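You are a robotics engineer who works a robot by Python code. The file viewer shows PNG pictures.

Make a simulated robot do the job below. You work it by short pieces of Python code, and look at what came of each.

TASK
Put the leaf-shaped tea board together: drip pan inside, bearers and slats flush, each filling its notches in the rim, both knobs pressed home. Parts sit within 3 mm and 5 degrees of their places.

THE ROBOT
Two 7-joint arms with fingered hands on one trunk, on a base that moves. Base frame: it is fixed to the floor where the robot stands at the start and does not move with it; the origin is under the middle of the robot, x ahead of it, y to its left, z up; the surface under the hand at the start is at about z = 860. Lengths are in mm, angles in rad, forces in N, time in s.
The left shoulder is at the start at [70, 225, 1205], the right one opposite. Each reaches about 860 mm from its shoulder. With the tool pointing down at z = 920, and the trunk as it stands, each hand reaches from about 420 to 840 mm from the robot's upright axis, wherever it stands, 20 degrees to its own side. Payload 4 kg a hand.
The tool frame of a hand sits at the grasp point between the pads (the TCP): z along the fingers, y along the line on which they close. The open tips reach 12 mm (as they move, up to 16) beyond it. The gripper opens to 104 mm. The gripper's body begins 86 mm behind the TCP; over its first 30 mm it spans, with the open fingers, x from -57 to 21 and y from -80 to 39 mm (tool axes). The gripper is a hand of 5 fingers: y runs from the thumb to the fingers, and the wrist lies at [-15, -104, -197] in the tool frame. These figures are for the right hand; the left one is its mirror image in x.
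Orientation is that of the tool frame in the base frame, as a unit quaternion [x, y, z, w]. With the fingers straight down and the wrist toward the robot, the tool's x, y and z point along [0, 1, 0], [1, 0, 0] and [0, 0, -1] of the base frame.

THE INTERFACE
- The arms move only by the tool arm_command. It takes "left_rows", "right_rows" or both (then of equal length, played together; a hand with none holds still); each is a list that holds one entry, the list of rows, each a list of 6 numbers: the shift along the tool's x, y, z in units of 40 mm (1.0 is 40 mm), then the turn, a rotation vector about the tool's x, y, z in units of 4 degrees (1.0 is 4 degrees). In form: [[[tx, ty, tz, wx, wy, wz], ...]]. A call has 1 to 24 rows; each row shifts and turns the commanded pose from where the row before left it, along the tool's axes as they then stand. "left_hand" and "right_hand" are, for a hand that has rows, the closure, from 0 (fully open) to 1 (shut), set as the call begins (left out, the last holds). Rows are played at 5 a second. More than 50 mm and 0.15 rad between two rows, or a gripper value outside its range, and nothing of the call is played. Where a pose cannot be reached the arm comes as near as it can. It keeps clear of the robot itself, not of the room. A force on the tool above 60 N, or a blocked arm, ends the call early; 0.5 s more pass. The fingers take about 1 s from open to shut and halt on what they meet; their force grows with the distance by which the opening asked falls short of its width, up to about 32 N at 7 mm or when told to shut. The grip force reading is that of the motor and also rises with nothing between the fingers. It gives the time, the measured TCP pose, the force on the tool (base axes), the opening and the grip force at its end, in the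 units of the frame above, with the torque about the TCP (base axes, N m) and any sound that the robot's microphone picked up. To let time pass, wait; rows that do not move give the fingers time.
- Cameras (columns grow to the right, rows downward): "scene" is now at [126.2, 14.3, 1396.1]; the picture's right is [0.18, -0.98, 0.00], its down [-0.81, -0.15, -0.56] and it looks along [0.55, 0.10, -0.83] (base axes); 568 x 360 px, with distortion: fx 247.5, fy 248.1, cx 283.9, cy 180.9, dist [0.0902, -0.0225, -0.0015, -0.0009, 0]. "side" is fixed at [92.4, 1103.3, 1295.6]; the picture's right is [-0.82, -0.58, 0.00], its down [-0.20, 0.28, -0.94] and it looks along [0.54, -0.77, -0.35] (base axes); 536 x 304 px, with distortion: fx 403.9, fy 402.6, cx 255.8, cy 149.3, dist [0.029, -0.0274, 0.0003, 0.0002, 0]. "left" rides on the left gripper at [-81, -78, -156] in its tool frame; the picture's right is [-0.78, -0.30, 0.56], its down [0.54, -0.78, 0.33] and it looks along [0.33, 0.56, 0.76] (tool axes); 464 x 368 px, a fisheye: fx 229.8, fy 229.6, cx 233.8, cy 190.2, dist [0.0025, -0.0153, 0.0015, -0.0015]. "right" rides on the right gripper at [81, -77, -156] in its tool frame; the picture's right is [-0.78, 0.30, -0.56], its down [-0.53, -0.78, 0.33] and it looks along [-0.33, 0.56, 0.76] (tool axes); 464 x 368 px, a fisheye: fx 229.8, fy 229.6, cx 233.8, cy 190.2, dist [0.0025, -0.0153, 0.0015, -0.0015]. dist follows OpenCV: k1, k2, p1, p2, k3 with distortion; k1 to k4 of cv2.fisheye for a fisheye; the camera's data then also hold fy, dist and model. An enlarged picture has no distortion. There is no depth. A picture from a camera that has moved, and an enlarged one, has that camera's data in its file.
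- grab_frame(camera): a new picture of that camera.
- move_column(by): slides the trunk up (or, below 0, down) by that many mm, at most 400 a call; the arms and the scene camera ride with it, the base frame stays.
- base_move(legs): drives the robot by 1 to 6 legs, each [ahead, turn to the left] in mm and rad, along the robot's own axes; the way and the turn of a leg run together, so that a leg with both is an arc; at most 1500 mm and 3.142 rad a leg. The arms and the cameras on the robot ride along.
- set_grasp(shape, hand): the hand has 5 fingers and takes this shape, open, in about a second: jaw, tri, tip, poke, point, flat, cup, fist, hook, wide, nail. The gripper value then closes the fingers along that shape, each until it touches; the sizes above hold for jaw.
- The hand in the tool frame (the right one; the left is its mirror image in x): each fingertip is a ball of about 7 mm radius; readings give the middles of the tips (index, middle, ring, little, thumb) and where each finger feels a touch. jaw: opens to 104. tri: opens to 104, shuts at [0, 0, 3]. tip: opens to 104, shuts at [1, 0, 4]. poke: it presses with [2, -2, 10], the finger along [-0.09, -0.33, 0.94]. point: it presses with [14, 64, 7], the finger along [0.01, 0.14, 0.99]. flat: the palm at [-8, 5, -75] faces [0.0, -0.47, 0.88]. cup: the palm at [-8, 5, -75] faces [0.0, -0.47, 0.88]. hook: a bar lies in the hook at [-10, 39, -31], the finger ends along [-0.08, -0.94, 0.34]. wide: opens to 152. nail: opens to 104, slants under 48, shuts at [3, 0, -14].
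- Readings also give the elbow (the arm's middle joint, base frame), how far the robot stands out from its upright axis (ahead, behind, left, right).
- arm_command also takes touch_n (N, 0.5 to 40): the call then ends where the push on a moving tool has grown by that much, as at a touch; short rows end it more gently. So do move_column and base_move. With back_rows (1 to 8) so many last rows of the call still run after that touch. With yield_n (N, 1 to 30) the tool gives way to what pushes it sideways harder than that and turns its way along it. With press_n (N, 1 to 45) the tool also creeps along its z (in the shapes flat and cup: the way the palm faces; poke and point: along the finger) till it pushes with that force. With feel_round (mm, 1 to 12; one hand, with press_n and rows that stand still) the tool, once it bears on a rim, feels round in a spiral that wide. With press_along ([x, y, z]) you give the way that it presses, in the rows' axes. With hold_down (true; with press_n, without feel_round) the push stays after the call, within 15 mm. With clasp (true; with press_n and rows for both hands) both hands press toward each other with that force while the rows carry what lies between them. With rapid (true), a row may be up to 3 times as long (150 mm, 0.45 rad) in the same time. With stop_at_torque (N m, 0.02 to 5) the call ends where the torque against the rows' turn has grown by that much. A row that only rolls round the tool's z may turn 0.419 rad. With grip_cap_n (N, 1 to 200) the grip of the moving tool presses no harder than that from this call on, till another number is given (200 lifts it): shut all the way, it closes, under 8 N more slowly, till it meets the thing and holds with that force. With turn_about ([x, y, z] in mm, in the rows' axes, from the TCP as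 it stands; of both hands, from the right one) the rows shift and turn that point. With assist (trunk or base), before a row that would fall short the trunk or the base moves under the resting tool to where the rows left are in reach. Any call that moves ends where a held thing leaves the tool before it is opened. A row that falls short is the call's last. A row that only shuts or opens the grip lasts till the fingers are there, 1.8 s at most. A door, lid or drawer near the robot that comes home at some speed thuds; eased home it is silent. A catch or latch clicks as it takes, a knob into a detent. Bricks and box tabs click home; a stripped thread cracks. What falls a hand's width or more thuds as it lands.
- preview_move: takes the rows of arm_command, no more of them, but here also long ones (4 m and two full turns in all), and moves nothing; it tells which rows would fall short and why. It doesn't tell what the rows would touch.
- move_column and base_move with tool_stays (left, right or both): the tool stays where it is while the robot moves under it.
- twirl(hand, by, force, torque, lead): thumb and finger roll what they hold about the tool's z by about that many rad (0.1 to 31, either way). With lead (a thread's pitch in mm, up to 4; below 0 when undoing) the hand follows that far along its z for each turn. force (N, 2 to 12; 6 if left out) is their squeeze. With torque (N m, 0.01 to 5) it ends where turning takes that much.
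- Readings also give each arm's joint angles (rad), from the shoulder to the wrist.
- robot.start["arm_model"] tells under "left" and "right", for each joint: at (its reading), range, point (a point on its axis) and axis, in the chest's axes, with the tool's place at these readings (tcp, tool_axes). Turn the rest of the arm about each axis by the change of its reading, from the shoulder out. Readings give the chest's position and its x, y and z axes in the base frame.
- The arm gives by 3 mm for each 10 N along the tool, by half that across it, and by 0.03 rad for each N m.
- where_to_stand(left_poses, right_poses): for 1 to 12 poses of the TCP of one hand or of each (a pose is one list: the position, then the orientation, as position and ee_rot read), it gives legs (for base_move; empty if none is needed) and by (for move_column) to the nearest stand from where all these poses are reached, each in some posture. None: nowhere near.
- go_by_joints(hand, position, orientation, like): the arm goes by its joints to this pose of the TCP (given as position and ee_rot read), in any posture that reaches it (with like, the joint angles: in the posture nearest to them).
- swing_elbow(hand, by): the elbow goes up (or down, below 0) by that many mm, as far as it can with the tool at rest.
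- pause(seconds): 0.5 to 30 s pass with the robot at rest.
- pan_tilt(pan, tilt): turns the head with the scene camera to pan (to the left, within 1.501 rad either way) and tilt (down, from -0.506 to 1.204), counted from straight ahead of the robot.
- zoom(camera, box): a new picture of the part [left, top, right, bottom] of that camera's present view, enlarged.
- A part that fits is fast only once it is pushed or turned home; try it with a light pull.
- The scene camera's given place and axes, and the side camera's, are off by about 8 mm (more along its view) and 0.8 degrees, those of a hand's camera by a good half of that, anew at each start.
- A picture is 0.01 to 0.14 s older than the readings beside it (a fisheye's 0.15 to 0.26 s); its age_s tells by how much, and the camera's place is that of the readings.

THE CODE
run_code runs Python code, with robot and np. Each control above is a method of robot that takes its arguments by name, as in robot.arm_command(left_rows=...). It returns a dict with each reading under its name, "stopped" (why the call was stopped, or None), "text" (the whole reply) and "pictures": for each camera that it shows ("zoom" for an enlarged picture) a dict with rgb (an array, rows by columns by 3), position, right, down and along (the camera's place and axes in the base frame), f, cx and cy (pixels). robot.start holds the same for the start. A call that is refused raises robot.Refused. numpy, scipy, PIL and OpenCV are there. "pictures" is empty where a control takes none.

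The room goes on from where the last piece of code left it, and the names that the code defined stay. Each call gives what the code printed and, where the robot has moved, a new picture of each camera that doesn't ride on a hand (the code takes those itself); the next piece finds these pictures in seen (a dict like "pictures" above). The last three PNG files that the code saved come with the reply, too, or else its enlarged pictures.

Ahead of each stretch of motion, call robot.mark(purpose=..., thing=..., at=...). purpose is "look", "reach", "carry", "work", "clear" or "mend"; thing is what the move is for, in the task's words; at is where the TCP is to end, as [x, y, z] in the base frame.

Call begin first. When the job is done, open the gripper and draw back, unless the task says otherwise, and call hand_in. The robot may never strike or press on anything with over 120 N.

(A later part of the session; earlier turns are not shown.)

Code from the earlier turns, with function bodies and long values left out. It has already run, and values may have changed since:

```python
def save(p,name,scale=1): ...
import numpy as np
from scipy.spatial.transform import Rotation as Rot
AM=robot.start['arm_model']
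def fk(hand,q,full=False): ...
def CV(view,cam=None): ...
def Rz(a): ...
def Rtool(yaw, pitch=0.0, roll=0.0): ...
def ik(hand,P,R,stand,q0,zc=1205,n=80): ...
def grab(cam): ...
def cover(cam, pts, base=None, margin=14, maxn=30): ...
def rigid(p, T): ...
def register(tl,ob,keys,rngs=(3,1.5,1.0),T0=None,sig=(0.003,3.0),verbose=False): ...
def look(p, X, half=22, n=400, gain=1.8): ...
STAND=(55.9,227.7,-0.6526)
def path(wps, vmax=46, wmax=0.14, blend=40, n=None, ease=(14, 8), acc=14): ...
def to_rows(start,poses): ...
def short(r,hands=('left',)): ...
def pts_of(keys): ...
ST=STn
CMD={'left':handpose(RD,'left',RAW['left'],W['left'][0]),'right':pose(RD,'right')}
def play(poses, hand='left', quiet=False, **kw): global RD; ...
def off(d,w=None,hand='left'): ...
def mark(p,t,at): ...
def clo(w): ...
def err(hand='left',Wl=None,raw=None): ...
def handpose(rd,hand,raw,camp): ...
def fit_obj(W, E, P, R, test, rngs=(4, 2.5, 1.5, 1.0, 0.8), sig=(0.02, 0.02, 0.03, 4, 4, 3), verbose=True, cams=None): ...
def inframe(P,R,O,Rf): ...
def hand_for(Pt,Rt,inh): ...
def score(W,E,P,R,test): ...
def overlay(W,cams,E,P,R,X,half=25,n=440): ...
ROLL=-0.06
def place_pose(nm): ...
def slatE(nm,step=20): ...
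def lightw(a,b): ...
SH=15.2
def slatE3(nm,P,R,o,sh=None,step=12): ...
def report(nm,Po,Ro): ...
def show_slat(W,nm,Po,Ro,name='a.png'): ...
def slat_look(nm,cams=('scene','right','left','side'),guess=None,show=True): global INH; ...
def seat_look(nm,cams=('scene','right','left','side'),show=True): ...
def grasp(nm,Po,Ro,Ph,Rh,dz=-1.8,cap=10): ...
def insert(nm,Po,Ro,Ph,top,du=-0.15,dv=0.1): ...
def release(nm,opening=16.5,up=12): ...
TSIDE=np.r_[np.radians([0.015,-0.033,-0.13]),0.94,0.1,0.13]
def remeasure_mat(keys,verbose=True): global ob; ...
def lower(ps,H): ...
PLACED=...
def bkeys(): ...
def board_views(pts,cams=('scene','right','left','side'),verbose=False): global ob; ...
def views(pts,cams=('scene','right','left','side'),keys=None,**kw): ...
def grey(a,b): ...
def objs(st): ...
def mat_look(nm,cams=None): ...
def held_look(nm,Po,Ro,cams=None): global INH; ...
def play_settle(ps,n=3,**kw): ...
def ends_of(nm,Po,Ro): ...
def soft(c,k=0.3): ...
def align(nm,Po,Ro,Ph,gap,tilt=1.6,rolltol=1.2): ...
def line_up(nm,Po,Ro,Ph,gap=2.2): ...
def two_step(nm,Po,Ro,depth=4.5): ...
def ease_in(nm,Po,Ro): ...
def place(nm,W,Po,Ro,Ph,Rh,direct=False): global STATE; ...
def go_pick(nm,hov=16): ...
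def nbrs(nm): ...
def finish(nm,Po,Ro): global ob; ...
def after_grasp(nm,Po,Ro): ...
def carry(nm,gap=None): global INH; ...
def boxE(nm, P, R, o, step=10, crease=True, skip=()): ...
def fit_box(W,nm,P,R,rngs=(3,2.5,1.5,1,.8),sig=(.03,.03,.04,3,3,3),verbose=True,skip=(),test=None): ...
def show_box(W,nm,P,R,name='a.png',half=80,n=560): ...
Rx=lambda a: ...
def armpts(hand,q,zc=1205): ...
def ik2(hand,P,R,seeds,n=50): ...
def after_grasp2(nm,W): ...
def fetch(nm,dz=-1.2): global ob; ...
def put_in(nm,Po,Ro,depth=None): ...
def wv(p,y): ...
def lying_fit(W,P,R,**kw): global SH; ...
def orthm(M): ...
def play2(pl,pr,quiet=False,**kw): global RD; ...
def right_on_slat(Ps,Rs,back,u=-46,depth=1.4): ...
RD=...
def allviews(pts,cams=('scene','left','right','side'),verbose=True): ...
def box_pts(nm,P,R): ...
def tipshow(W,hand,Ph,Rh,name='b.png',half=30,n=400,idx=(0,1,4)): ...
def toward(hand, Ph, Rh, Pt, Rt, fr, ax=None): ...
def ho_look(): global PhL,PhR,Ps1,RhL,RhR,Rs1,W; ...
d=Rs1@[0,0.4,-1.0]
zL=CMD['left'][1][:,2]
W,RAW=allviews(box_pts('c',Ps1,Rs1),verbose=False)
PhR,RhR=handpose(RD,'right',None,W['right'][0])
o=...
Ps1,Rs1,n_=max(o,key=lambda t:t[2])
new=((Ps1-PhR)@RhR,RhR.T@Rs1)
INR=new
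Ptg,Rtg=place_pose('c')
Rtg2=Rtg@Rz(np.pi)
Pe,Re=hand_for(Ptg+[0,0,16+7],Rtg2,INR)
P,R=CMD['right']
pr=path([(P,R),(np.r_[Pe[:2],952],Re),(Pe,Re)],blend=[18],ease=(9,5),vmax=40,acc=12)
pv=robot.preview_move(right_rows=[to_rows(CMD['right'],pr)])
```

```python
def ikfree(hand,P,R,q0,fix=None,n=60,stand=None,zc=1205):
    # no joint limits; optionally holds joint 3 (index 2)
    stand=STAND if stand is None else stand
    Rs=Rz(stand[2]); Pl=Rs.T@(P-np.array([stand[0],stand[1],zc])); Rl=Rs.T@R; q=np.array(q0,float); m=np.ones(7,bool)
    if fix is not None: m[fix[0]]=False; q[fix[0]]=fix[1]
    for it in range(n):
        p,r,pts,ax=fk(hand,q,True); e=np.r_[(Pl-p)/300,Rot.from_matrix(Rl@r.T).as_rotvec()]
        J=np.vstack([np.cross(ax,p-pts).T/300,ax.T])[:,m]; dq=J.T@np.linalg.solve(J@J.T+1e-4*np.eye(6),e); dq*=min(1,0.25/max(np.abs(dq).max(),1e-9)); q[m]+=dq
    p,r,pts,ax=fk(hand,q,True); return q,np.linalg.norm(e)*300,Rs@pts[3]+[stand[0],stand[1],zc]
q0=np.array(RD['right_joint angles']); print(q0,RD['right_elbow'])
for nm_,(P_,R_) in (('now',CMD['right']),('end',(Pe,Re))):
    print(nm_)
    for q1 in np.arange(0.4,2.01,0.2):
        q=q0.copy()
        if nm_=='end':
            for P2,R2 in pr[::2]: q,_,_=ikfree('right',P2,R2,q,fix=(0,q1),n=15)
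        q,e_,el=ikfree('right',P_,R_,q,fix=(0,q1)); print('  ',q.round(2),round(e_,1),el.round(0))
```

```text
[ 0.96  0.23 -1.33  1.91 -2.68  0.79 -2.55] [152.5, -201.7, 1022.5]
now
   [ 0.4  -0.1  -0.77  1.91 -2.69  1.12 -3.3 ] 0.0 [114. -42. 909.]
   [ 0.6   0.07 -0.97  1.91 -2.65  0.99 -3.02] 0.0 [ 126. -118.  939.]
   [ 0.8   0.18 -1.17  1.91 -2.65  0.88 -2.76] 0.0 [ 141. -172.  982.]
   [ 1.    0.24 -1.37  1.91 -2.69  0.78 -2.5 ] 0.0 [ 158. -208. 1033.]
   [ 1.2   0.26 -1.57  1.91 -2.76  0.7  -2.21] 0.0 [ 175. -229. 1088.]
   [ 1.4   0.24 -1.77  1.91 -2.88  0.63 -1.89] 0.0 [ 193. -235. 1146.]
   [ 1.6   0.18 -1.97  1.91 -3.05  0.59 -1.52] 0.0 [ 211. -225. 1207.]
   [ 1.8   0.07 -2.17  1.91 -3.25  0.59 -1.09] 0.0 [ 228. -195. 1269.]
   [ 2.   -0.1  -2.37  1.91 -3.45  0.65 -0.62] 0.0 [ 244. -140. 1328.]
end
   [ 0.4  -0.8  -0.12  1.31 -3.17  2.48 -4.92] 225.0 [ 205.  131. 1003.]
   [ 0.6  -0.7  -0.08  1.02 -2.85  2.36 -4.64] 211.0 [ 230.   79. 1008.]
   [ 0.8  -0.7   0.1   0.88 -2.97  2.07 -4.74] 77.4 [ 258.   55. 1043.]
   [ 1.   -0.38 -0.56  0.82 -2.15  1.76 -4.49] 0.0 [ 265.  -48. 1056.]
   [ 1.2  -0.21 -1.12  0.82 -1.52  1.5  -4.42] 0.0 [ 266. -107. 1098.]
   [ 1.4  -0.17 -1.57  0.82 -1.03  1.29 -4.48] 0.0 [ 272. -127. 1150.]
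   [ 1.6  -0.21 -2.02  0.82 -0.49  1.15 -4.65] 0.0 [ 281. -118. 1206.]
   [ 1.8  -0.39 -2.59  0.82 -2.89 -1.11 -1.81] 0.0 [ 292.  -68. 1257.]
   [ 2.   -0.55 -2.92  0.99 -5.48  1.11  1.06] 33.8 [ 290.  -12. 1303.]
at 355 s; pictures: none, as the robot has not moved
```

```python
B0=np.array([STAND[0],STAND[1],0.])
def unturn(pp,th): return (B0+Rz(-th)@(pp[0]-B0),Rz(-th)@pp[1])
def pvtext(**kw):
    t=robot.preview_move(**kw)['text']; return [l for l in t.split('\n') if 'fingertips at' not in l]
for th in (0.12,0.2,0.3,0.4):
    pre=[unturn(CMD['right'],th*f) for f in (.25,.5,.75,1)]
    tail=[(Pe-[0,0,12],Re),(Pe-[0,0,12],Rz(0.06)@Rot.from_rotvec([0,0.06,0]).as_matrix()@Re),(Pe-[0,0,12],Rz(0.06)@Rot.from_rotvec([0,-0.06,0]).as_matrix()@Re)]
    ps=pre+[unturn(p_,th) for p_ in pr+tail]
    print(th,pvtext(right_rows=[to_rows(CMD['right'],ps)]))
    st=[STAND[0],STAND[1],STAND[2]+th]
    for q1 in (1.7,1.8,1.9,2.0,2.1):
        q,e_,el=ikfree('right',Pe,Re,[1.8,-0.2,-2.3,1.2,-2.8,-1.1,-1.8],fix=(0,q1),stand=st); print('   ',q.round(2),round(e_,1),el.round(0))
```

```text
0.12 ['right hand would fall short: row 15, 17, 19 (row 15: joint 3, 5 at its end (1 is at the shoulder); short by 3.0 mm and 0.035 rad; another posture of the arm reaches the last pose; with assist the robot looks for a place from which the rows are in reach)']
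    [ 1.7  -0.04 -2.15  1.04 -3.5  -1.   -1.52] 0.0 [ 300. -141. 1237.]
    [ 1.8  -0.13 -2.38  1.04 -3.18 -0.98 -1.68] 0.0 [ 306. -117. 1265.]
    [ 1.9  -0.26 -2.67  1.04 -2.76 -1.01 -1.89] 0.0 [ 313.  -75. 1290.]
    [ 2.   -0.58 -3.23  1.05 -2.02 -1.22 -2.2 ] 27.5 [ 317.   21. 1302.]
    [ 2.1  -0.61 -3.22  1.08 -1.92 -1.21 -2.3 ] 92.2 [ 307.   37. 1325.]
0.2 ['right hand would fall short: row 15, 18, 19 (row 15: joint 3, 5 at its end (1 is at the shoulder); short by 6.0 mm and 0.052 rad; another posture of the arm reaches the last pose; with assist the robot looks for a place from which the rows are in reach)']
    [ 1.7   0.1  -2.11  1.16 -3.59 -0.95 -1.45] 0.0 [ 309. -163. 1237.]
    [ 1.8   0.02 -2.31  1.16 -3.3  -0.91 -1.61] 0.0 [ 315. -141. 1267.]
    [ 1.9  -0.09 -2.55  1.16 -2.94 -0.92 -1.81] 0.0 [ 322. -106. 1295.]
    [ 2.   -0.33 -2.95  1.16 -2.37 -1.04 -2.1 ] 0.0 [ 330.  -33. 1317.]
    [ 2.1  -0.52 -3.2   1.19 -1.96 -1.16 -2.32] 71.0 [ 323.   27. 1333.]
0.3 ['right hand would fall short: row 15, 19 (row 15: joint 3, 5 at its end (1 is at the shoulder); short by 7.0 mm and 0.087 rad; another posture of the arm reaches the last pose; with assist the robot looks for a place from which the rows are in reach)']
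    [ 1.7   0.27 -2.07  1.3  -3.69 -0.9  -1.37] 0.0 [ 321. -185. 1237.]
    [ 1.8   0.2  -2.26  1.3  -3.44 -0.85 -1.52] 0.0 [ 327. -167. 1267.]
    [ 1.9   0.1  -2.47  1.3  -3.12 -0.83 -1.72] 0.0 [ 334. -138. 1297.]
    [ 2.   -0.07 -2.74  1.3  -2.68 -0.88 -1.98] 0.0 [ 342.  -86. 1325.]
    [ 2.1  -0.39 -3.18  1.31 -2.03 -1.1  -2.33] 43.3 [ 344.   13. 1342.]
0.4 ['right hand would fall short: row 14, 15 (row 14: joint 3, 5 at its end (1 is at the shoulder); short by 6.0 mm and 0.105 rad; another posture of the arm reaches the last pose; with assist the robot looks for a place from which the rows are in reach)']
    [ 1.7   0.44 -2.05  1.43 -3.78 -0.86 -1.29] 0.0 [ 331. -204. 1235.]
    [ 1.8   0.38 -2.22  1.43 -3.56 -0.8  -1.43] 0.0 [ 338. -189. 1264.]
    [ 1.9   0.29 -2.41  1.43 -3.28 -0.76 -1.61] 0.0 [ 344. -164. 1294.]
    [ 2.    0.15 -2.64  1.43 -2.89 -0.77 -1.87] 0.0 [ 352. -124. 1325.]
    [ 2.1  -0.22 -3.13  1.43 -2.15 -1.02 -2.31] 0.6 [ 364.   -9. 1350.]
at 355 s; pictures: scene, side
```

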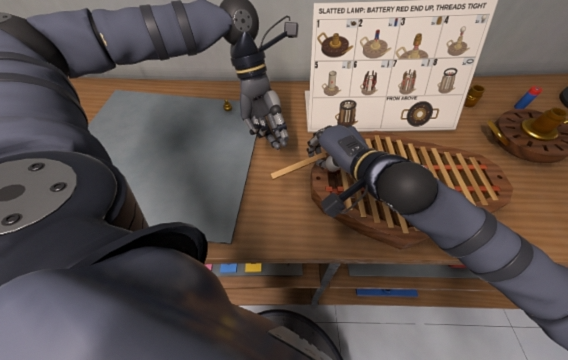

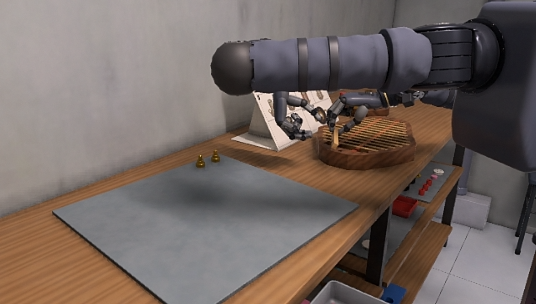

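```python
rg=np.array(AM['right']['range'])
for th in (-0.1,0,0.15,0.3):
  for dz in (-200,-130,-60,0,60,120,200):
    st=[STAND[0],STAND[1],STAND[2]+th]; bst=None; q=np.array([1.8,-0.2,-2.3,1.2,-2.8,-1.1,-1.8])
    for q3 in np.arange(-2.6,-1.9,0.05):
        q,e_,el=ikfree('right',Pe-[0,0,8],Re,q,fix=(2,q3),stand=st,zc=1205+dz,n=30)
        m=np.minimum(q-rg[:,0],rg[:,1]-q).min()
        if e_<1 and (bst is None or m>bst[0]): bst=(m,q.copy(),el)
    print(th,dz,None if bst is None else (round(bst[0],2),bst[1].round(2),bst[2].round(0)))
```

```text
-0.1 -200 (np.float64(-0.08), array([ 2.02, -0.49, -2.4 ,  0.54, -2.92, -1.5 , -1.57]), array([ 259.,  -43., 1116.]))
-0.1 -130 (np.float64(-0.08), array([ 1.95, -0.48, -2.45,  0.64, -2.93, -1.36, -1.65]), array([ 264.,  -52., 1166.]))
-0.1 -60 (np.float64(-0.1), array([ 1.82, -0.49, -2.5 ,  0.64, -2.96, -1.27, -1.71]), array([ 272.,  -54., 1198.]))
-0.1 0 (np.float64(-0.13), array([ 1.67, -0.53, -2.6 ,  0.56, -2.94, -1.24, -1.77]), array([ 277.,  -48., 1216.]))
-0.1 60 (np.float64(-0.22), array([ 1.43, -0.56, -2.6 ,  0.33, -3.08, -1.29, -1.79]), array([ 275.,  -34., 1211.]))
-0.1 120 None
-0.1 200 None
0 -200 (np.float64(0.05), array([ 2.14, -0.36, -2.5 ,  0.79, -2.8 , -1.38, -1.63]), array([ 262.,  -55., 1156.]))
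0 -130 (np.float64(0.02), array([ 2.05, -0.37, -2.55,  0.87, -2.8 , -1.26, -1.72]), array([ 273.,  -59., 1202.]))
0 -60 (np.float64(-0.01), array([ 1.92, -0.37, -2.55,  0.87, -2.87, -1.16, -1.76]), array([ 285.,  -68., 1232.]))
0 0 (np.float64(-0.03), array([ 1.78, -0.39, -2.6 ,  0.81, -2.88, -1.11, -1.81]), array([ 294.,  -67., 1251.]))
0 60 (np.float64(-0.11), array([ 1.61, -0.4 , -2.6 ,  0.69, -2.98, -1.09, -1.83]), array([ 297.,  -66., 1258.]))
0 120 (np.float64(-0.23), array([ 1.37, -0.44, -2.6 ,  0.43, -3.09, -1.15, -1.84]), array([ 292.,  -49., 1250.]))
0 200 None
0.15 -200 (np.float64(0.02), array([ 2.24, -0.16, -2.55,  1.07, -2.79, -1.25, -1.66]), array([ 271.,  -74., 1193.]))
0.15 -130 (np.float64(0.02), array([ 2.13, -0.16, -2.55,  1.12, -2.83, -1.12, -1.73]), array([ 287.,  -84., 1233.]))
0.15 -60 (np.float64(-0.02), array([ 2.  , -0.16, -2.55,  1.12, -2.89, -1.02, -1.78]), array([ 304.,  -94., 1263.]))
0.15 0 (np.float64(-0.03), array([ 1.88, -0.19, -2.6 ,  1.08, -2.87, -0.96, -1.85]), array([ 317.,  -91., 1285.]))
0.15 60 (np.float64(-0.07), array([ 1.72, -0.2 , -2.6 ,  0.99, -2.93, -0.92, -1.88]), array([ 325.,  -92., 1296.]))
0.15 120 (np.float64(-0.13), array([ 1.55, -0.21, -2.6 ,  0.83, -2.99, -0.92, -1.9 ]), array([ 327.,  -87., 1300.]))
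0.15 200 (np.float64(-0.24), array([ 1.23, -0.28, -2.6 ,  0.42, -3.1 , -1.05, -1.93]), array([ 312.,  -54., 1285.]))
0.3 -200 (np.float64(-0.02), array([ 2.3 ,  0.05, -2.55,  1.28, -2.89, -1.13, -1.63]), array([ 282., -103., 1213.]))
0.3 -130 (np.float64(-0.03), array([ 2.21,  0.03, -2.6 ,  1.33, -2.85, -1.01, -1.74]), array([ 302., -103., 1257.]))
0.3 -60 (np.float64(-0.03), array([ 2.07,  0.03, -2.6 ,  1.33, -2.88, -0.9 , -1.8 ]), array([ 324., -111., 1287.]))
0.3 0 (np.float64(-0.05), array([ 1.93,  0.03, -2.6 ,  1.29, -2.91, -0.83, -1.85]), array([ 339., -115., 1306.]))
0.3 60 (np.float64(-0.08), array([ 1.79,  0.01, -2.6 ,  1.21, -2.94, -0.79, -1.9 ]), array([ 351., -115., 1319.]))
0.3 120 (np.float64(-0.1), array([ 1.63, -0.01, -2.6 ,  1.09, -2.97, -0.77, -1.94]), array([ 358., -111., 1327.]))
0.3 200 (np.float64(-0.14), array([ 1.39, -0.05, -2.6 ,  0.82, -3.  , -0.82, -1.99]), array([ 354.,  -92., 1329.]))
at 355 s; pictures: none, as the robot has not moved
```

```python
def handballs(hand,P,R,extra=()):
    s=1 if hand=='right' else -1
    B=[(0,0,3,20),(0,-30,-25,16),(8,-50,-65,22),(9,35,-25,14),(-10,35,-25,14),(-30,15,-50,22),(-45,15,-55,18),(5,20,-80,24),(-35,15,-85,26),(-15,-25,-110,42),(-15,-65,-150,42),(-15,-104,-197,48),(40,-85,-165,14),(78,-77,-165,26)]
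    B=np.array(B,float); B[:,0]*=s
    if len(extra): B=np.vstack([B,extra])
    return B[:,:3]@R.T+P,B[:,3]
def gapb(a,b): return (np.linalg.norm(a[0][:,None]-b[0][None],axis=2)-a[1][:,None]-b[1][None]).min()
def gap_sheet(a): return (np.hypot(np.maximum(706-a[0][:,0],0),np.maximum(a[0][:,1]-125,0))-a[1]).min()
slatB=np.array([[x,0,7,11] for x in np.arange(-15,112,14.)])
P,R=CMD['right']
def spin_path(tilt=0.35,Pm=np.array([470,-70,985.])):
    def Ry(yw,t): return Rot.from_rotvec([0,-t,0]).as_matrix()@Rtool(np.radians(yw),0,ROLL)
    wps=[(P,R),(np.array([497,35,978.]),Ry(5,0.38)),(np.array([480,-40,985.]),Ry(-50,tilt)),(Pm,Ry(-110,tilt)),(Pm+[15,10,0],Ry(-170,tilt)),(np.array([520,10,972.]),Ry(-225,tilt*.5)),(np.r_[Pe[:2],950],Re),(Pe,Re)]
    return path(wps,blend=[50,60,60,60,60,18],ease=(12,5),vmax=46,wmax=0.146,acc=12)
pr=spin_path(); print(len(pr))
Lb=handballs('left',*CMD['left'])
print([int(gapb(handballs('right',*p_,slatB),Lb)) for p_ in pr]); print(min(gap_sheet(handballs('right',*p_,slatB)) for p_ in pr))
print([int((lambda a:(a[0][:,2]-a[1]).min())(handballs('right',*p_,slatB))) for p_ in pr])
sub=pr[1::2]+([pr[-1]] if len(pr)%2 else [])
print(len(sub),pvtext(right_rows=[to_rows(CMD['right'],sub)]))
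```

```text
40
[32, 36, 38, 38, 40, 43, 53, 69, 88, 110, 131, 151, 155, 158, 165, 174, 176, 172, 168, 165, 166, 170, 177, 181, 184, 180, 165, 150, 137, 125, 115, 106, 97, 90, 76, 64, 56, 51, 54, 56]
78.85686757060637
[944, 947, 950, 954, 956, 957, 958, 959, 960, 961, 962, 962, 962, 962, 962, 962, 962, 962, 962, 962, 962, 962, 962, 962, 961, 960, 958, 956, 952, 947, 943, 939, 938, 937, 936, 933, 929, 924, 908, 903]
20 ['right hand would fall short: row 2, 3, 4, 5 (row 2: joint 5 at its end (1 is at the shoulder); short by 15.0 mm and 0.07 rad; another posture of the arm reaches the last pose; with assist the robot looks for a place from which the rows are in reach)']
at 355 s; pictures: scene, side
```

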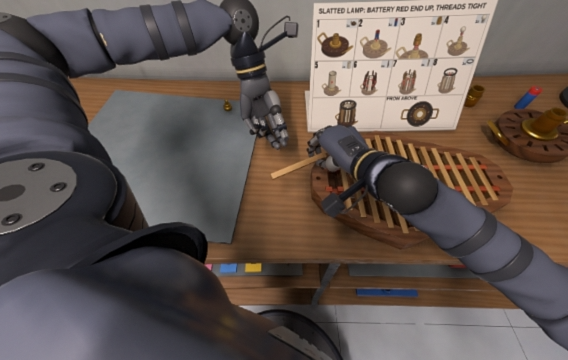

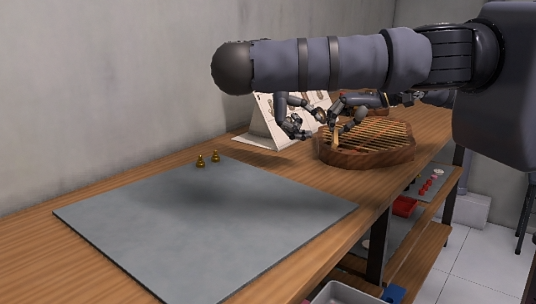

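```python
from scipy.interpolate import PchipInterpolator as PC
def fkw(hand,q):
    p,r=fk(hand,q); Rs=Rz(STAND[2]); return Rs@p+[STAND[0],STAND[1],1205],Rs@r
q0,_,_=ikfree('right',*CMD['right'],np.array(RD['right_joint angles']),fix=(0,0.96))
Pup=np.r_[Pe[:2],950]
q1,e_,el=ikfree('right',Pup,Re,[1.3,-0.19,-1.35,0.85,-1.27,1.4,1.85],fix=(0,1.3)); print(q0.round(2),q1.round(2),e_,el)
def jpath(b5=-0.15,b6=0.25,Pm=(500,-30,990),N=60):
    ts=np.linspace(0,1,N+1); Pd=PC([0,0.25,0.55,0.8,1],[CMD['right'][0],[505,10,982],Pm,[530,20,975],Pup])(ts); out=[]; q=q0.copy(); Q=[]
    for t,Pt in zip(ts,Pd):
        bl=np.sin(np.pi*t); q[0]=q0[0]+(q1[0]-q0[0])*min(1,t*1.6); q[4:]=q0[4:]+(q1[4:]-q0[4:])*t+[b5*bl,b6*bl,0]
        for it in range(12):
            p,r=fkw('right',q); J=np.stack([(fkw('right',q+1e-4*np.eye(7)[k])[0]-p)/1e-4 for k in (1,2,3)],1); q[1:4]+=np.linalg.solve(J,Pt-p)
        out.append(fkw('right',q)); Q.append(q.copy())
    return out,np.array(Q)
wp,Qs=jpath()
print(Qs[::6].round(2)); print([int(np.degrees(np.arccos(-R_[2,2]))) for P_,R_ in wp[::4]])
wp[0]=CMD['right']; wp[-1]=(Pup,Re)
pr=path(wp[:-1:3]+[(Pup,Re),(Pe,Re)],blend=[12]*19+[16],ease=(12,5),vmax=46,wmax=0.146,acc=12); print(len(pr))
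print([int(gapb(handballs('right',*p_,slatB),Lb)) for p_ in pr]); print(min(gap_sheet(handballs('right',*p_,slatB)) for p_ in pr))
print([int((lambda a:(a[0][:,2]-a[1]).min())(handballs('right',*p_,slatB))) for p_ in pr])
sub=pr[1::2]+([pr[-1]] if len(pr)%2 else [])+[(Pe-[0,0,12],Re)]
print(len(sub),pvtext(right_rows=[to_rows(CMD['right'],sub)]))
```

```text
[ 0.96  0.23 -1.33  1.91 -2.68  0.8  -2.55] [ 1.3  -0.18 -1.26  0.85 -1.34  1.45  1.89] 2.579446567556807e-13 [ 269.17 -120.63 1125.04]
[[ 0.96  0.23 -1.33  1.91 -2.68  0.8  -2.55]
 [ 1.01  0.33 -1.29  1.95 -2.59  0.94 -2.1 ]
 [ 1.07  0.39 -1.28  1.96 -2.5   1.08 -1.66]
 [ 1.12  0.42 -1.28  1.96 -2.4   1.2  -1.22]
 [ 1.18  0.43 -1.3   1.95 -2.29  1.3  -0.77]
 [ 1.23  0.42 -1.32  1.92 -2.16  1.37 -0.33]
 [ 1.29  0.37 -1.34  1.87 -2.02  1.43  0.12]
 [ 1.3   0.25 -1.32  1.72 -1.87  1.46  0.56]
 [ 1.3   0.11 -1.29  1.5  -1.7   1.47  1.  ]
 [ 1.3  -0.03 -1.26  1.22 -1.52  1.46  1.45]
 [ 1.3  -0.18 -1.26  0.85 -1.34  1.45  1.89]]
[28, 26, 29, 34, 41, 47, 52, 56, 58, 58, 56, 52, 43, 31, 15, 3]
41
[29, 28, 26, 21, 18, 23, 36, 50, 66, 85, 102, 121, 140, 161, 169, 173, 176, 179, 180, 180, 177, 171, 165, 157, 150, 139, 125, 113, 102, 93, 86, 80, 76, 73, 66, 60, 55, 52, 51, 54, 56]
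88.81103818606755
[944, 945, 947, 949, 951, 952, 953, 954, 955, 956, 957, 958, 959, 961, 963, 962, 960, 959, 958, 957, 957, 956, 956, 955, 954, 944, 935, 927, 920, 915, 911, 909, 909, 910, 914, 918, 924, 929, 924, 908, 903]
22 ['every row is in reach']
at 355 s; pictures: scene, side
```

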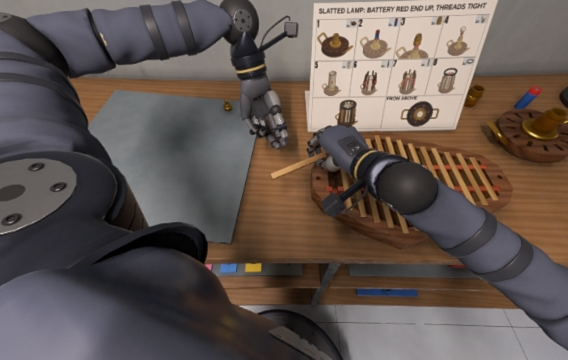

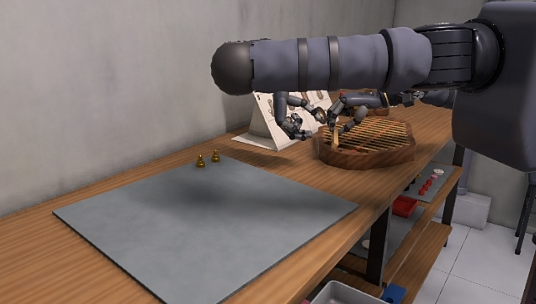

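```python
Pe,Re=hand_for(Ptg+[0,0,16+10],Rtg2,INR); Pup=np.r_[Pe[:2],962]
q1,e_,el=ikfree('right',Pup,Re,q1,fix=(0,1.3))
def jpath(b5=-0.15,b6=0.25,N=60):
    ts=np.linspace(0,1,N+1); Pd=PC([0,0.2,0.55,0.8,1],[CMD['right'][0],[503,10,982],[500,-30,1005],[530,20,1005],Pup])(ts); out=[]; q=q0.copy()
    for t,Pt in zip(ts,Pd):
        bl=np.sin(np.pi*t); q[0]=q0[0]+(q1[0]-q0[0])*min(1,t*1.6); q[4:]=q0[4:]+(q1[4:]-q0[4:])*t+[b5*bl,b6*bl,0]
        for it in range(12):
            p,r=fkw('right',q); J=np.stack([(fkw('right',q+1e-4*np.eye(7)[k])[0]-p)/1e-4 for k in (1,2,3)],1); q[1:4]+=np.linalg.solve(J,Pt-p)
        out.append(fkw('right',q))
    return out
wp=jpath(); wp[0]=CMD['right']
pr=path(wp[:-1:3]+[(Pup,Re),(Pe,Re)],blend=[12]*19+[20],ease=(12,5),vmax=46,wmax=0.146,acc=12)
g1=min(gapb(handballs('right',*p_,slatB),Lb) for p_ in pr); lows=[int((lambda a:(a[0][:,2]-a[1]).min())(handballs('right',*p_,slatB))) for p_ in pr]
sub=pr[1::2]+([pr[-1]] if len(pr)%2 else [])+[(Pe-[0,0,14],Re)]; pt_=pvtext(right_rows=[to_rows(CMD['right'],sub)]); print(len(pr),g1,lows,pt_)
if g1>15 and min(lows[:-3])>925 and pt_==['every row is in reach']:
    mark('carry','slat',Pe-[0,0,13])
    r=play(pr+[pr[-1]]*4,hand='right')
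```

```text
42 24.767344748016413 [944, 945, 947, 949, 951, 953, 954, 956, 957, 959, 961, 964, 967, 970, 973, 975, 974, 973, 972, 972, 971, 971, 972, 973, 974, 972, 963, 956, 949, 944, 939, 936, 933, 932, 932, 934, 936, 940, 941, 928, 911, 906] ['every row is in reach']
t 364.6 right P [551.4  73.6 929.7] yaw 89.62 z [-0.024, 0.048, -0.999] F [0.2, -0.3, 0.0] T [0.01, -0.05, 0.01] w 8.1 g 10.4 q [1.381, -0.175, -1.508, 0.815, -1.096, 1.326, 1.813]
    ['left_mean force: [-0.01, -0.01, 0.06]', 'right_mean force: [0.16, -0.11, -0.25]', 'right_touch: [[8.3, 5.8, 3.9], [-8.6, 5.4, 4.2], -, -, [-1.2, -7.3, 3.2]]', "right joints allow a turn about the tool's z of: [0.873, -0.175]"]
at 365 s; pictures: scene, side
```

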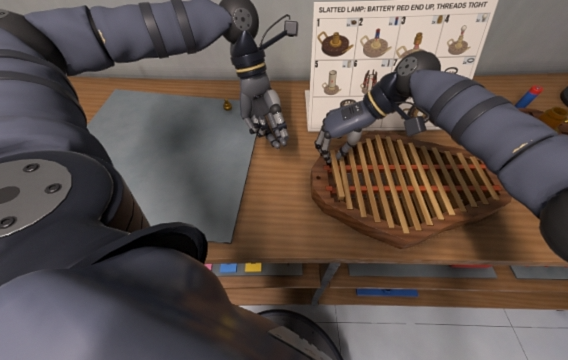

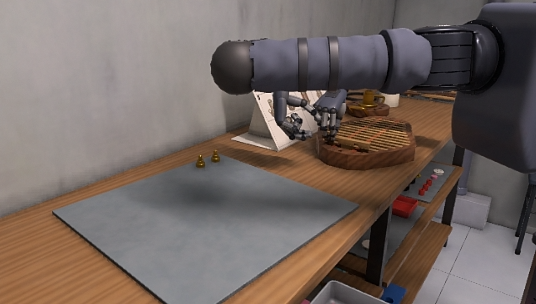

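```python
INR=(INR[0],INR[1]@Rz(np.pi))   # slat's x now points to the far side, as for the others
def c_look(show=True):
    global INR
    Pc,Rc=CMD['right']; P0,R0=Pc+Rc@INR[0],Rc@INR[1]
    W,RAW=allviews(np.vstack([box_pts('c',P0,R0),box_pts('c',Ptg,Rtg)]),verbose=False); Ph,Rh=handpose(RD,'right',None,W['right'][0]); err('right',W['right'])
    P0,R0=Ph+Rh@INR[0],Rh@INR[1]; o=[]
    for a,b in ((0,0),(1.5,-1.5),(-1.5,1.5),(1.5,1.5),(-1.5,-1.5),(-4,0)):
        D=Rot.from_rotvec(np.radians([0,a,b])).as_matrix(); o.append(lying_fit(W,Ph+D@(P0-Ph),D@R0,rngs=(4,3,2,1.2,.8),verbose=False))
    Po,Ro,n_=max(o,key=lambda t:t[2]); Po,Ro,n_=lying_fit(W,Po,Ro,rngs=(1.5,1,.8)); report('c',Po,Ro)
    new=((Po-Ph)@Rh,Rh.T@Ro); print('in hand',new[0],'slip',np.degrees(Rot.from_matrix(new[1]@INR[1].T).as_rotvec())); INR=new
    if show: save(np.hstack([overlay(W,[c],boxE('c',Po,Ro,W[c][0]['position']),Po,Ro,[Po+Ro[:,0]*s-[0,0,10]],half=hf,n=380) for c,s,hf in (('scene',-58,22),('right',-58,22),('left',50,28),('side',0,70))]),'a.png')
    return W,Po,Ro,Ph,Rh
res_=c_look()
```

```text
read-cmd [ 1.24  1.74 -0.  ] [ 0.07 -0.13  0.21]  cam-cmd [-0.47 -0.45 -0.89] [-0.09 -0.21  0.01]
  fit {'scene': (40, 36, 0.13), 'left': (15, 13, 0.11), 'right': (28, 28, 0.07), 'side': (20, 17, 0.1)} cost 47.8
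slat vs place [-0.18 -2.62 24.76] [-0.99 -0.1   2.85] bottom ends [[65.77, 0.41, 9.65], [-66.06, -6.16, 9.48]]
in hand [44.52 -2.47 -0.85] slip [ 0.97  0.26 -2.81]
at 365 s; pictures: a.png
```

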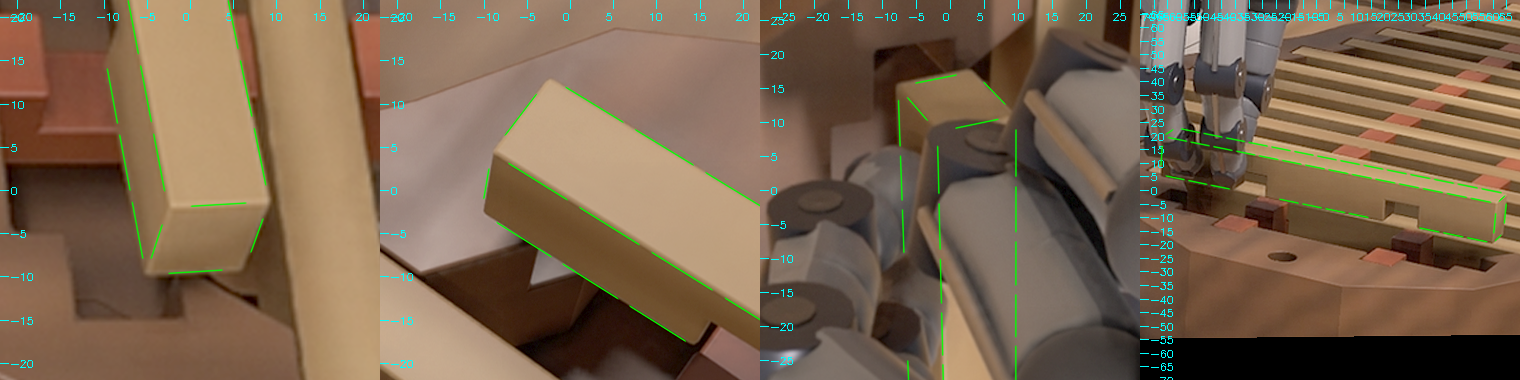

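```python
def move_obj2(hand,Po,Ro,Pt,Rt,Ph,fr):
    w=Rot.from_matrix(Rt@Ro.T).as_rotvec(); out=[]
    for f in fr:
        f,g=(f,f) if np.isscalar(f) else f
        D=Rot.from_rotvec(w*f).as_matrix(); dp=(Pt-Po)*[f,f,g]
        out.append((CMD[hand][0]+(Po+dp+D@(Ph-Po)-Ph),D@CMD[hand][1]))
    return out
W,Po,Ro,Ph,Rh=res_
Rt=Rtg@Rot.from_rotvec(np.radians([-0.5,-2.0,0.3])).as_matrix(); Pt=Ptg+Rtg@[0.3,0,2.8+66*np.radians(2.0)]+SH*Rt[:,2]
ps=move_obj2('right',Po,Ro,Pt,Rt,Ph,[(.4,.3),(.8,.7),1])
r=play(ps+[ps[-1]]*4,hand='right',quiet=True); res_=c_look()
```

```text
read-cmd [ 0.96  1.06 -0.14] [-0.02  0.12  0.4 ]  cam-cmd [-0.77 -0.05 -0.53] [-0.12  0.05  0.13]
  fit {'scene': (41, 37, 0.08), 'left': (19, 17, 0.06), 'right': (28, 27, 0.08), 'side': (33, 24, 0.08)} cost 62.8
slat vs place [-0.41  0.5  20.32] [ 1.22 -1.64  0.28] bottom ends [[65.99, 1.12, 7.02], [-65.95, 0.52, 3.23]]
in hand [44.4  -2.42 -0.31] slip [-1.74  0.15  0.15]
at 366 s; pictures: scene, side, a.png
```

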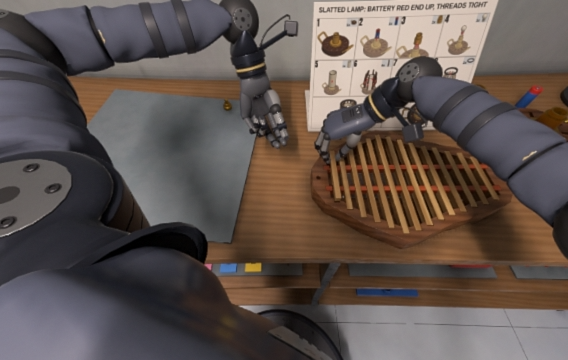

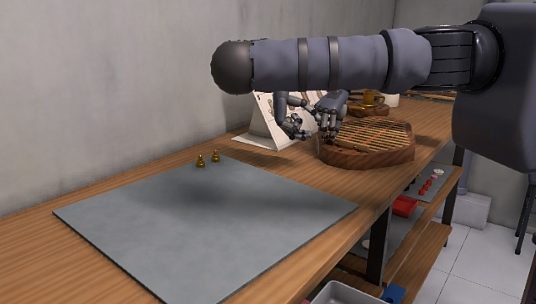

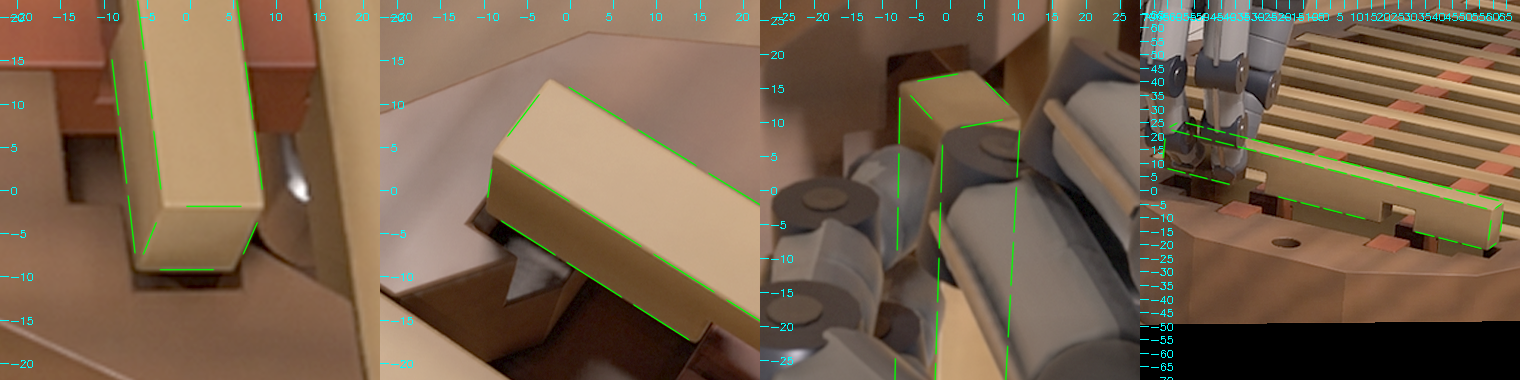

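```python
offR=lambda d,w=None:off(d,w,'right')
ps=[offR(Rtg@[0,-0.4,-1.0]),offR(Rtg@[0,-0.45,-2.6]),offR(Rtg@[0,-0.5,-4.4])]
r=play(ps+[ps[-1]]*4,hand='right',touch_n=3,quiet=True)
if r['stopped']: short(r,('right',))
res_=c_look()
```

```text
read-cmd [2.57 1.76 1.66] [-0.02  0.12  0.4 ]  cam-cmd [ 0.21  0.03 -0.04] [-0.1   0.13  0.18]
  fit {'scene': (38, 36, 0.06), 'left': (22, 19, 0.09), 'right': (28, 28, 0.07), 'side': (28, 19, 0.14)} cost 61.5
slat vs place [ 0.02  1.62 17.  ] [ 1.13 -0.98 -1.47] bottom ends [[66.25, 0.22, 2.92], [-65.68, 3.62, 0.69]]
in hand [44.99 -0.85 -0.75] slip [0.12 0.5  1.81]
at 368 s; pictures: scene, side, a.png
```

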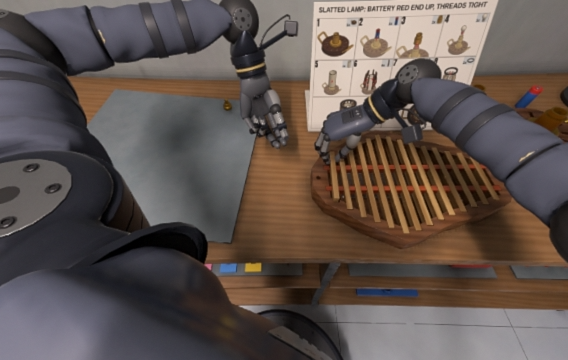

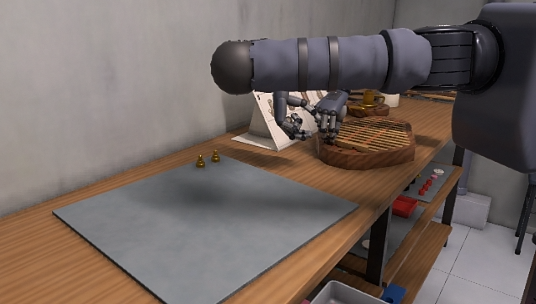

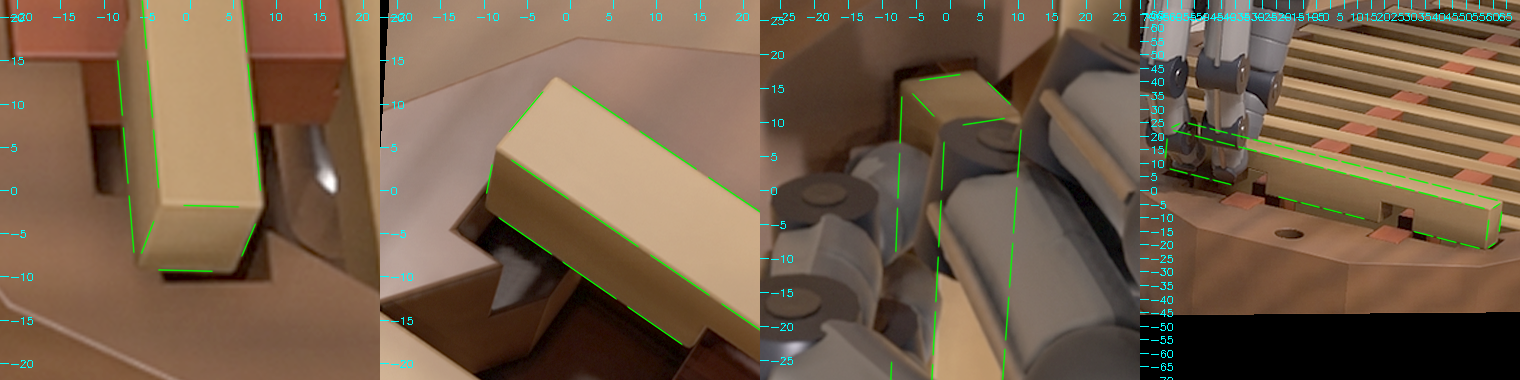

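```python
ps=[offR(Rtg@[-0.1,-0.1*k,0],wv(-0.9*min(1,k/2),y)) for k,y in enumerate((0.3,0.65,1.0,1.25,1.5,1.7),1)]
r=play(ps+[ps[-1]]*4,hand='right',touch_n=3,quiet=True)
if r['stopped']: short(r,('right',))
res_=c_look()
```

```text
read-cmd [1.08 1.26 1.66] [-0.05 -0.05  0.16]  cam-cmd [-0.54 -0.36 -0.1 ] [-0.15  0.05 -0.01]
  fit {'scene': (37, 34, 0.06), 'left': (18, 17, 0.12), 'right': (27, 27, 0.06), 'side': (25, 19, 0.06)} cost 45.2
slat vs place [-0.69 -0.56 14.99] [ 0.56 -3.41  0.16] bottom ends [[66.1, -0.26, 3.73], [-65.67, -0.58, -4.11]]
in hand [44.89 -0.9   0.43] slip [ 0.55 -1.46 -0.17]
at 370 s; pictures: scene, side, a.png
```

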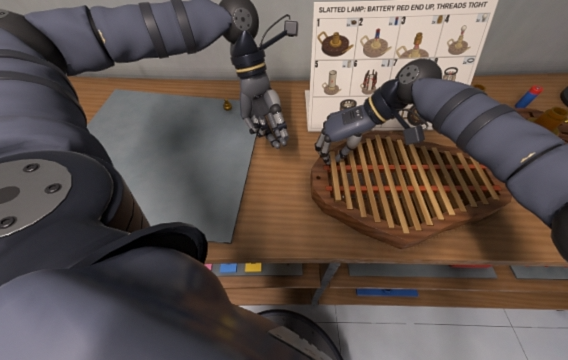

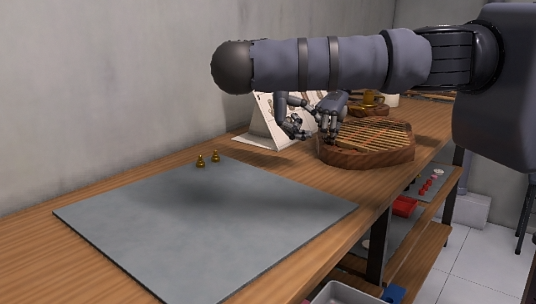

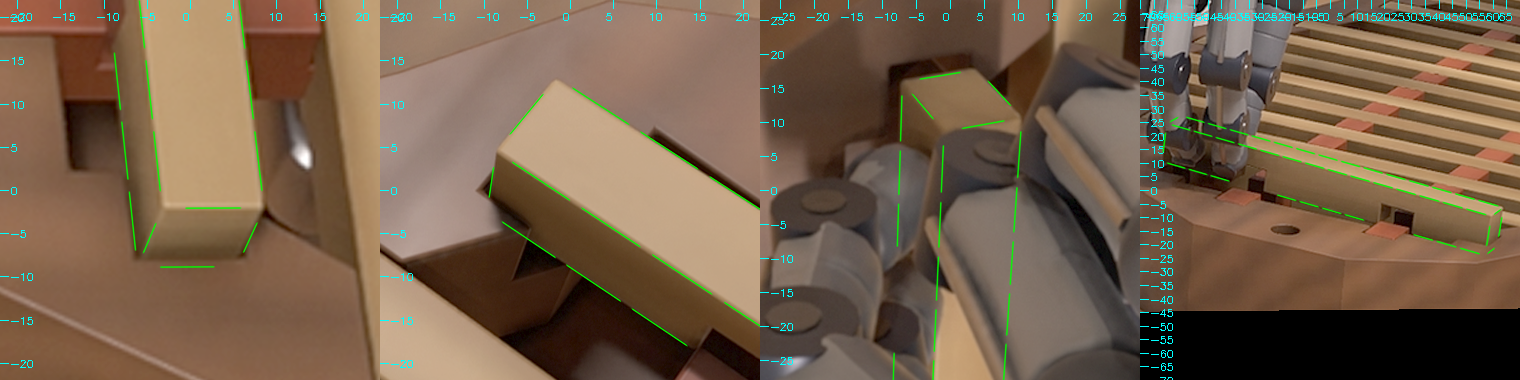

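```python
ps=[offR(Rtg@[-0.1,0.05,-1.2],wv(0.5,0)),offR(Rtg@[-0.1,0.05,-2.4],wv(1.0,0)),offR(Rtg@[-0.1,0.05,-3.4],wv(1.5,0)),offR(Rtg@[-0.1,0.05,-4.2],wv(2.0,0)),offR(Rtg@[-0.1,0.05,-4.8],wv(2.3,0))]
r=play(ps+[ps[-1]]*4,hand='right',touch_n=3)
res_=c_look()
```

```text
t 371.8 right P [551.4  72.4 918.5] yaw 88.83 z [-0.015, 0.054, -0.998] F [0.3, -1.5, 0.0] T [-0.01, -0.03, -0.02] w 7.9 g 10.3 q [1.358, -0.164, -1.515, 0.826, -1.103, 1.297, 1.812]
    ['left_mean force: [-0.24, -0.21, 0.09]', 'right_mean force: [-0.57, 0.3, 0.12]', 'right_touch: [[8.3, 5.2, 4.6], [-9.1, 5.0, 3.9], -, -, [0.0, -7.4, 2.4]]', "right joints allow a turn about the tool's z of: [0.698, -0.175]"]
read-cmd [1.38 0.8  0.96] [-0.18 -0.06  0.23]  cam-cmd [-0.49 -0.3  -0.52] [-0.18 -0.01 -0.02]
  fit {'scene': (35, 33, 0.09), 'left': (15, 14, 0.1), 'right': (27, 27, 0.06), 'side': (25, 23, 0.03)} cost 29.8
slat vs place [-0.74 -0.47 11.46] [ 0.65 -1.23  0.18] bottom ends [[65.58, -0.1, -2.32], [-66.39, -0.49, -5.16]]
in hand [44.86 -0.93  0.49] slip [-0.12 -0.06 -0.05]
at 372 s; pictures: scene, side, a.png
```

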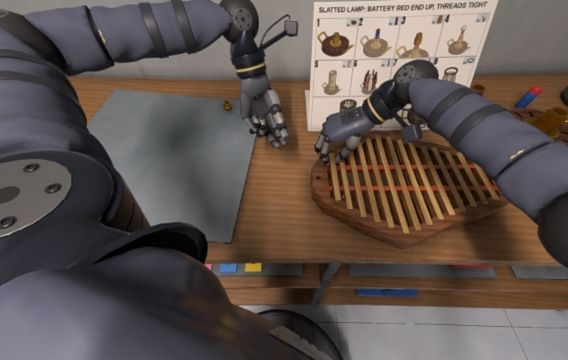

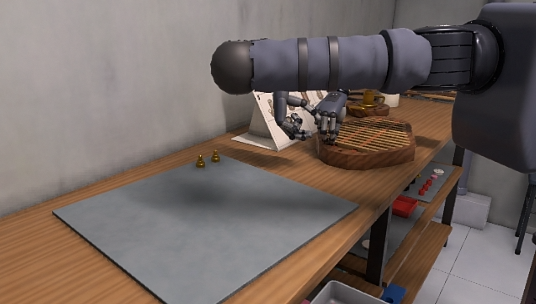

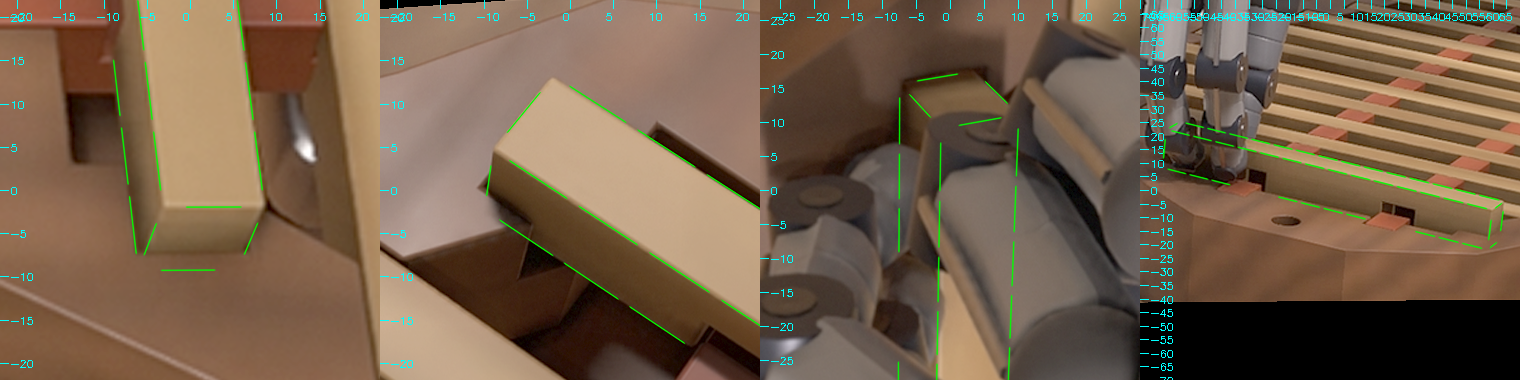

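```python
mark('clear','slat',CMD['right'][0]+[0,0,16])
r=play([offR([0,0,z]) for z in (0,0.5,3,9,16,16,16)],hand='right',right_hand=clo(14.6))
W,RAW=allviews(box_pts('c',Ptg,Rtg),verbose=False); E=slatE('c',12); L=66
o=[fit_obj(W,E,Ptg+[0,0,z],Rtg@Rot.from_rotvec([0,p/L,0]).as_matrix(),lightw,rngs=(2,1.2,.8),sig=(.02,.02,.01,1,1,2),verbose=False) for z,p in ((0,0),(7.5,0),(3.7,3.7),(3.7,-3.7))]
sc=[score(W,E,*a,lightw) for a in o]; Po,Ro=o[int(np.argmax(sc))]
print('seat',sc,*inframe(Po,Ro,Ptg,Rtg),((Po+np.outer([L,-L],Ro[:,0])-Ptg)@Rtg).round(2).tolist())
save(np.hstack([overlay(W,[c],E,Po,Ro,[Po+Ro[:,0]*s],half=hf,n=380) for c,s,hf in (('scene',-50,28),('right',-50,28),('left',50,28),('side',0,70))]),'a.png')
if abs((Po-Ptg)[2])<0.7: PLACED['c']=(Po,Ro); ob=objs(ST)
```

```text
t 373.8 right P [551.6  71.9 934.1] yaw 88.83 z [-0.015, 0.054, -0.998] F [-0.9, -0.5, -1.1] T [-0.01, -0.01, 0.0] w 14.3 g 0.1 q [1.386, -0.155, -1.504, 0.848, -1.093, 1.309, 1.838]
    ['left_mean force: [0.06, -0.14, 0.07]', 'right_mean force: [0.32, 0.34, 0.52]', "right joints allow a turn about the tool's z of: [0.698, -0.175]"]
seat [77, 43, 36, 77] [ 0.11 -0.24  0.12] [-0.34  0.03  0.08] [[66.11, -0.14, 0.09], [-65.89, -0.33, 0.16]]
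at 374 s; pictures: scene, side, a.png
```

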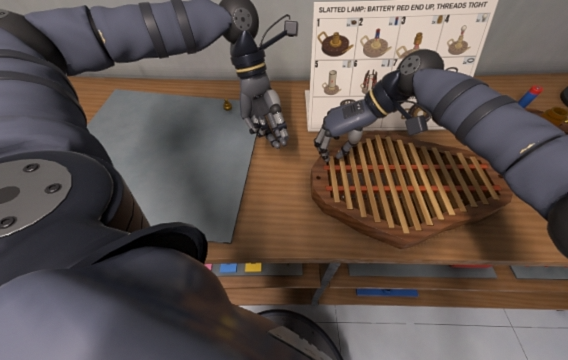

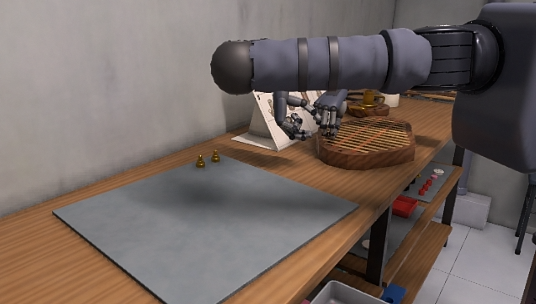

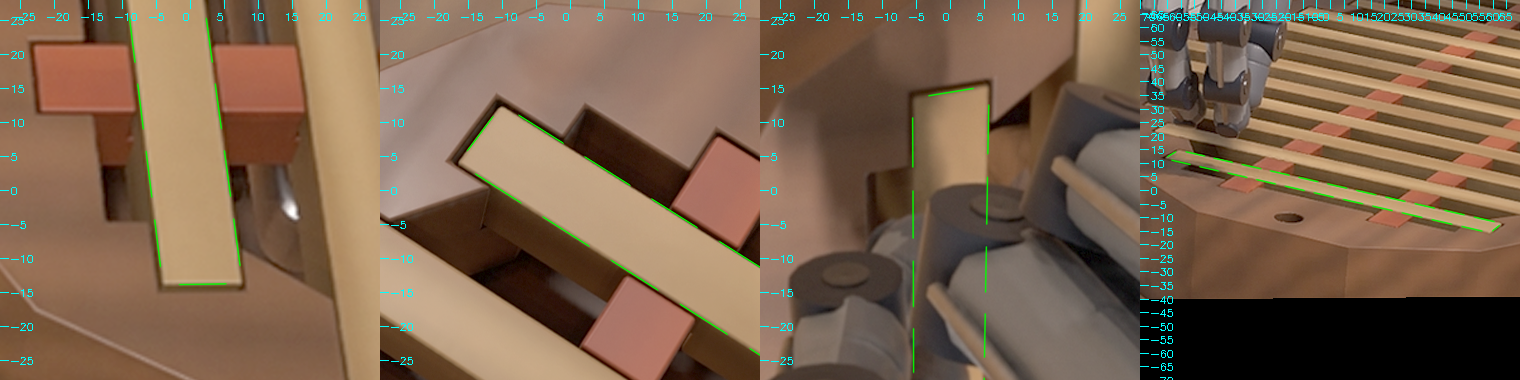

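```python
K0=[np.array([803,357,885.]),np.array([796,302,885.])]
kp=np.array([k+[dx,dy,dz] for k in K0 for dx in (-20,20) for dy in (-20,20) for dz in (-20,22)])
Wk={'side':[rigid(t,TSIDE) for t in CV(cover('side',kp),'side')]}
v=cover('scene',np.vstack([kp,pts_of(('mat',)+bkeys())])); T,ms=register(CV(v,'scene'),ob,('mat',)+bkeys(),rngs=(4,3,2,1.2,.8)); Wk['scene']=[rigid(t,T) for t in CV(v,'scene')]
v=cover('right',np.vstack([kp,pts_of(('mat',)+bkeys())])); T,ms=register(CV(v,'right'),ob,('mat',)+bkeys(),rngs=(4,3,2,1.2,.8)); Wk['right']=[rigid(t,T) for t in CV(v,'right')]
save(np.vstack([np.hstack([look(Wk[c],k,half=28,n=450)[0] for c in Wk]) for k in K0]),'a.png')
save(grab('right'),'b.png',2)
```

```text
at 374 s; pictures: a.png, b.png
```

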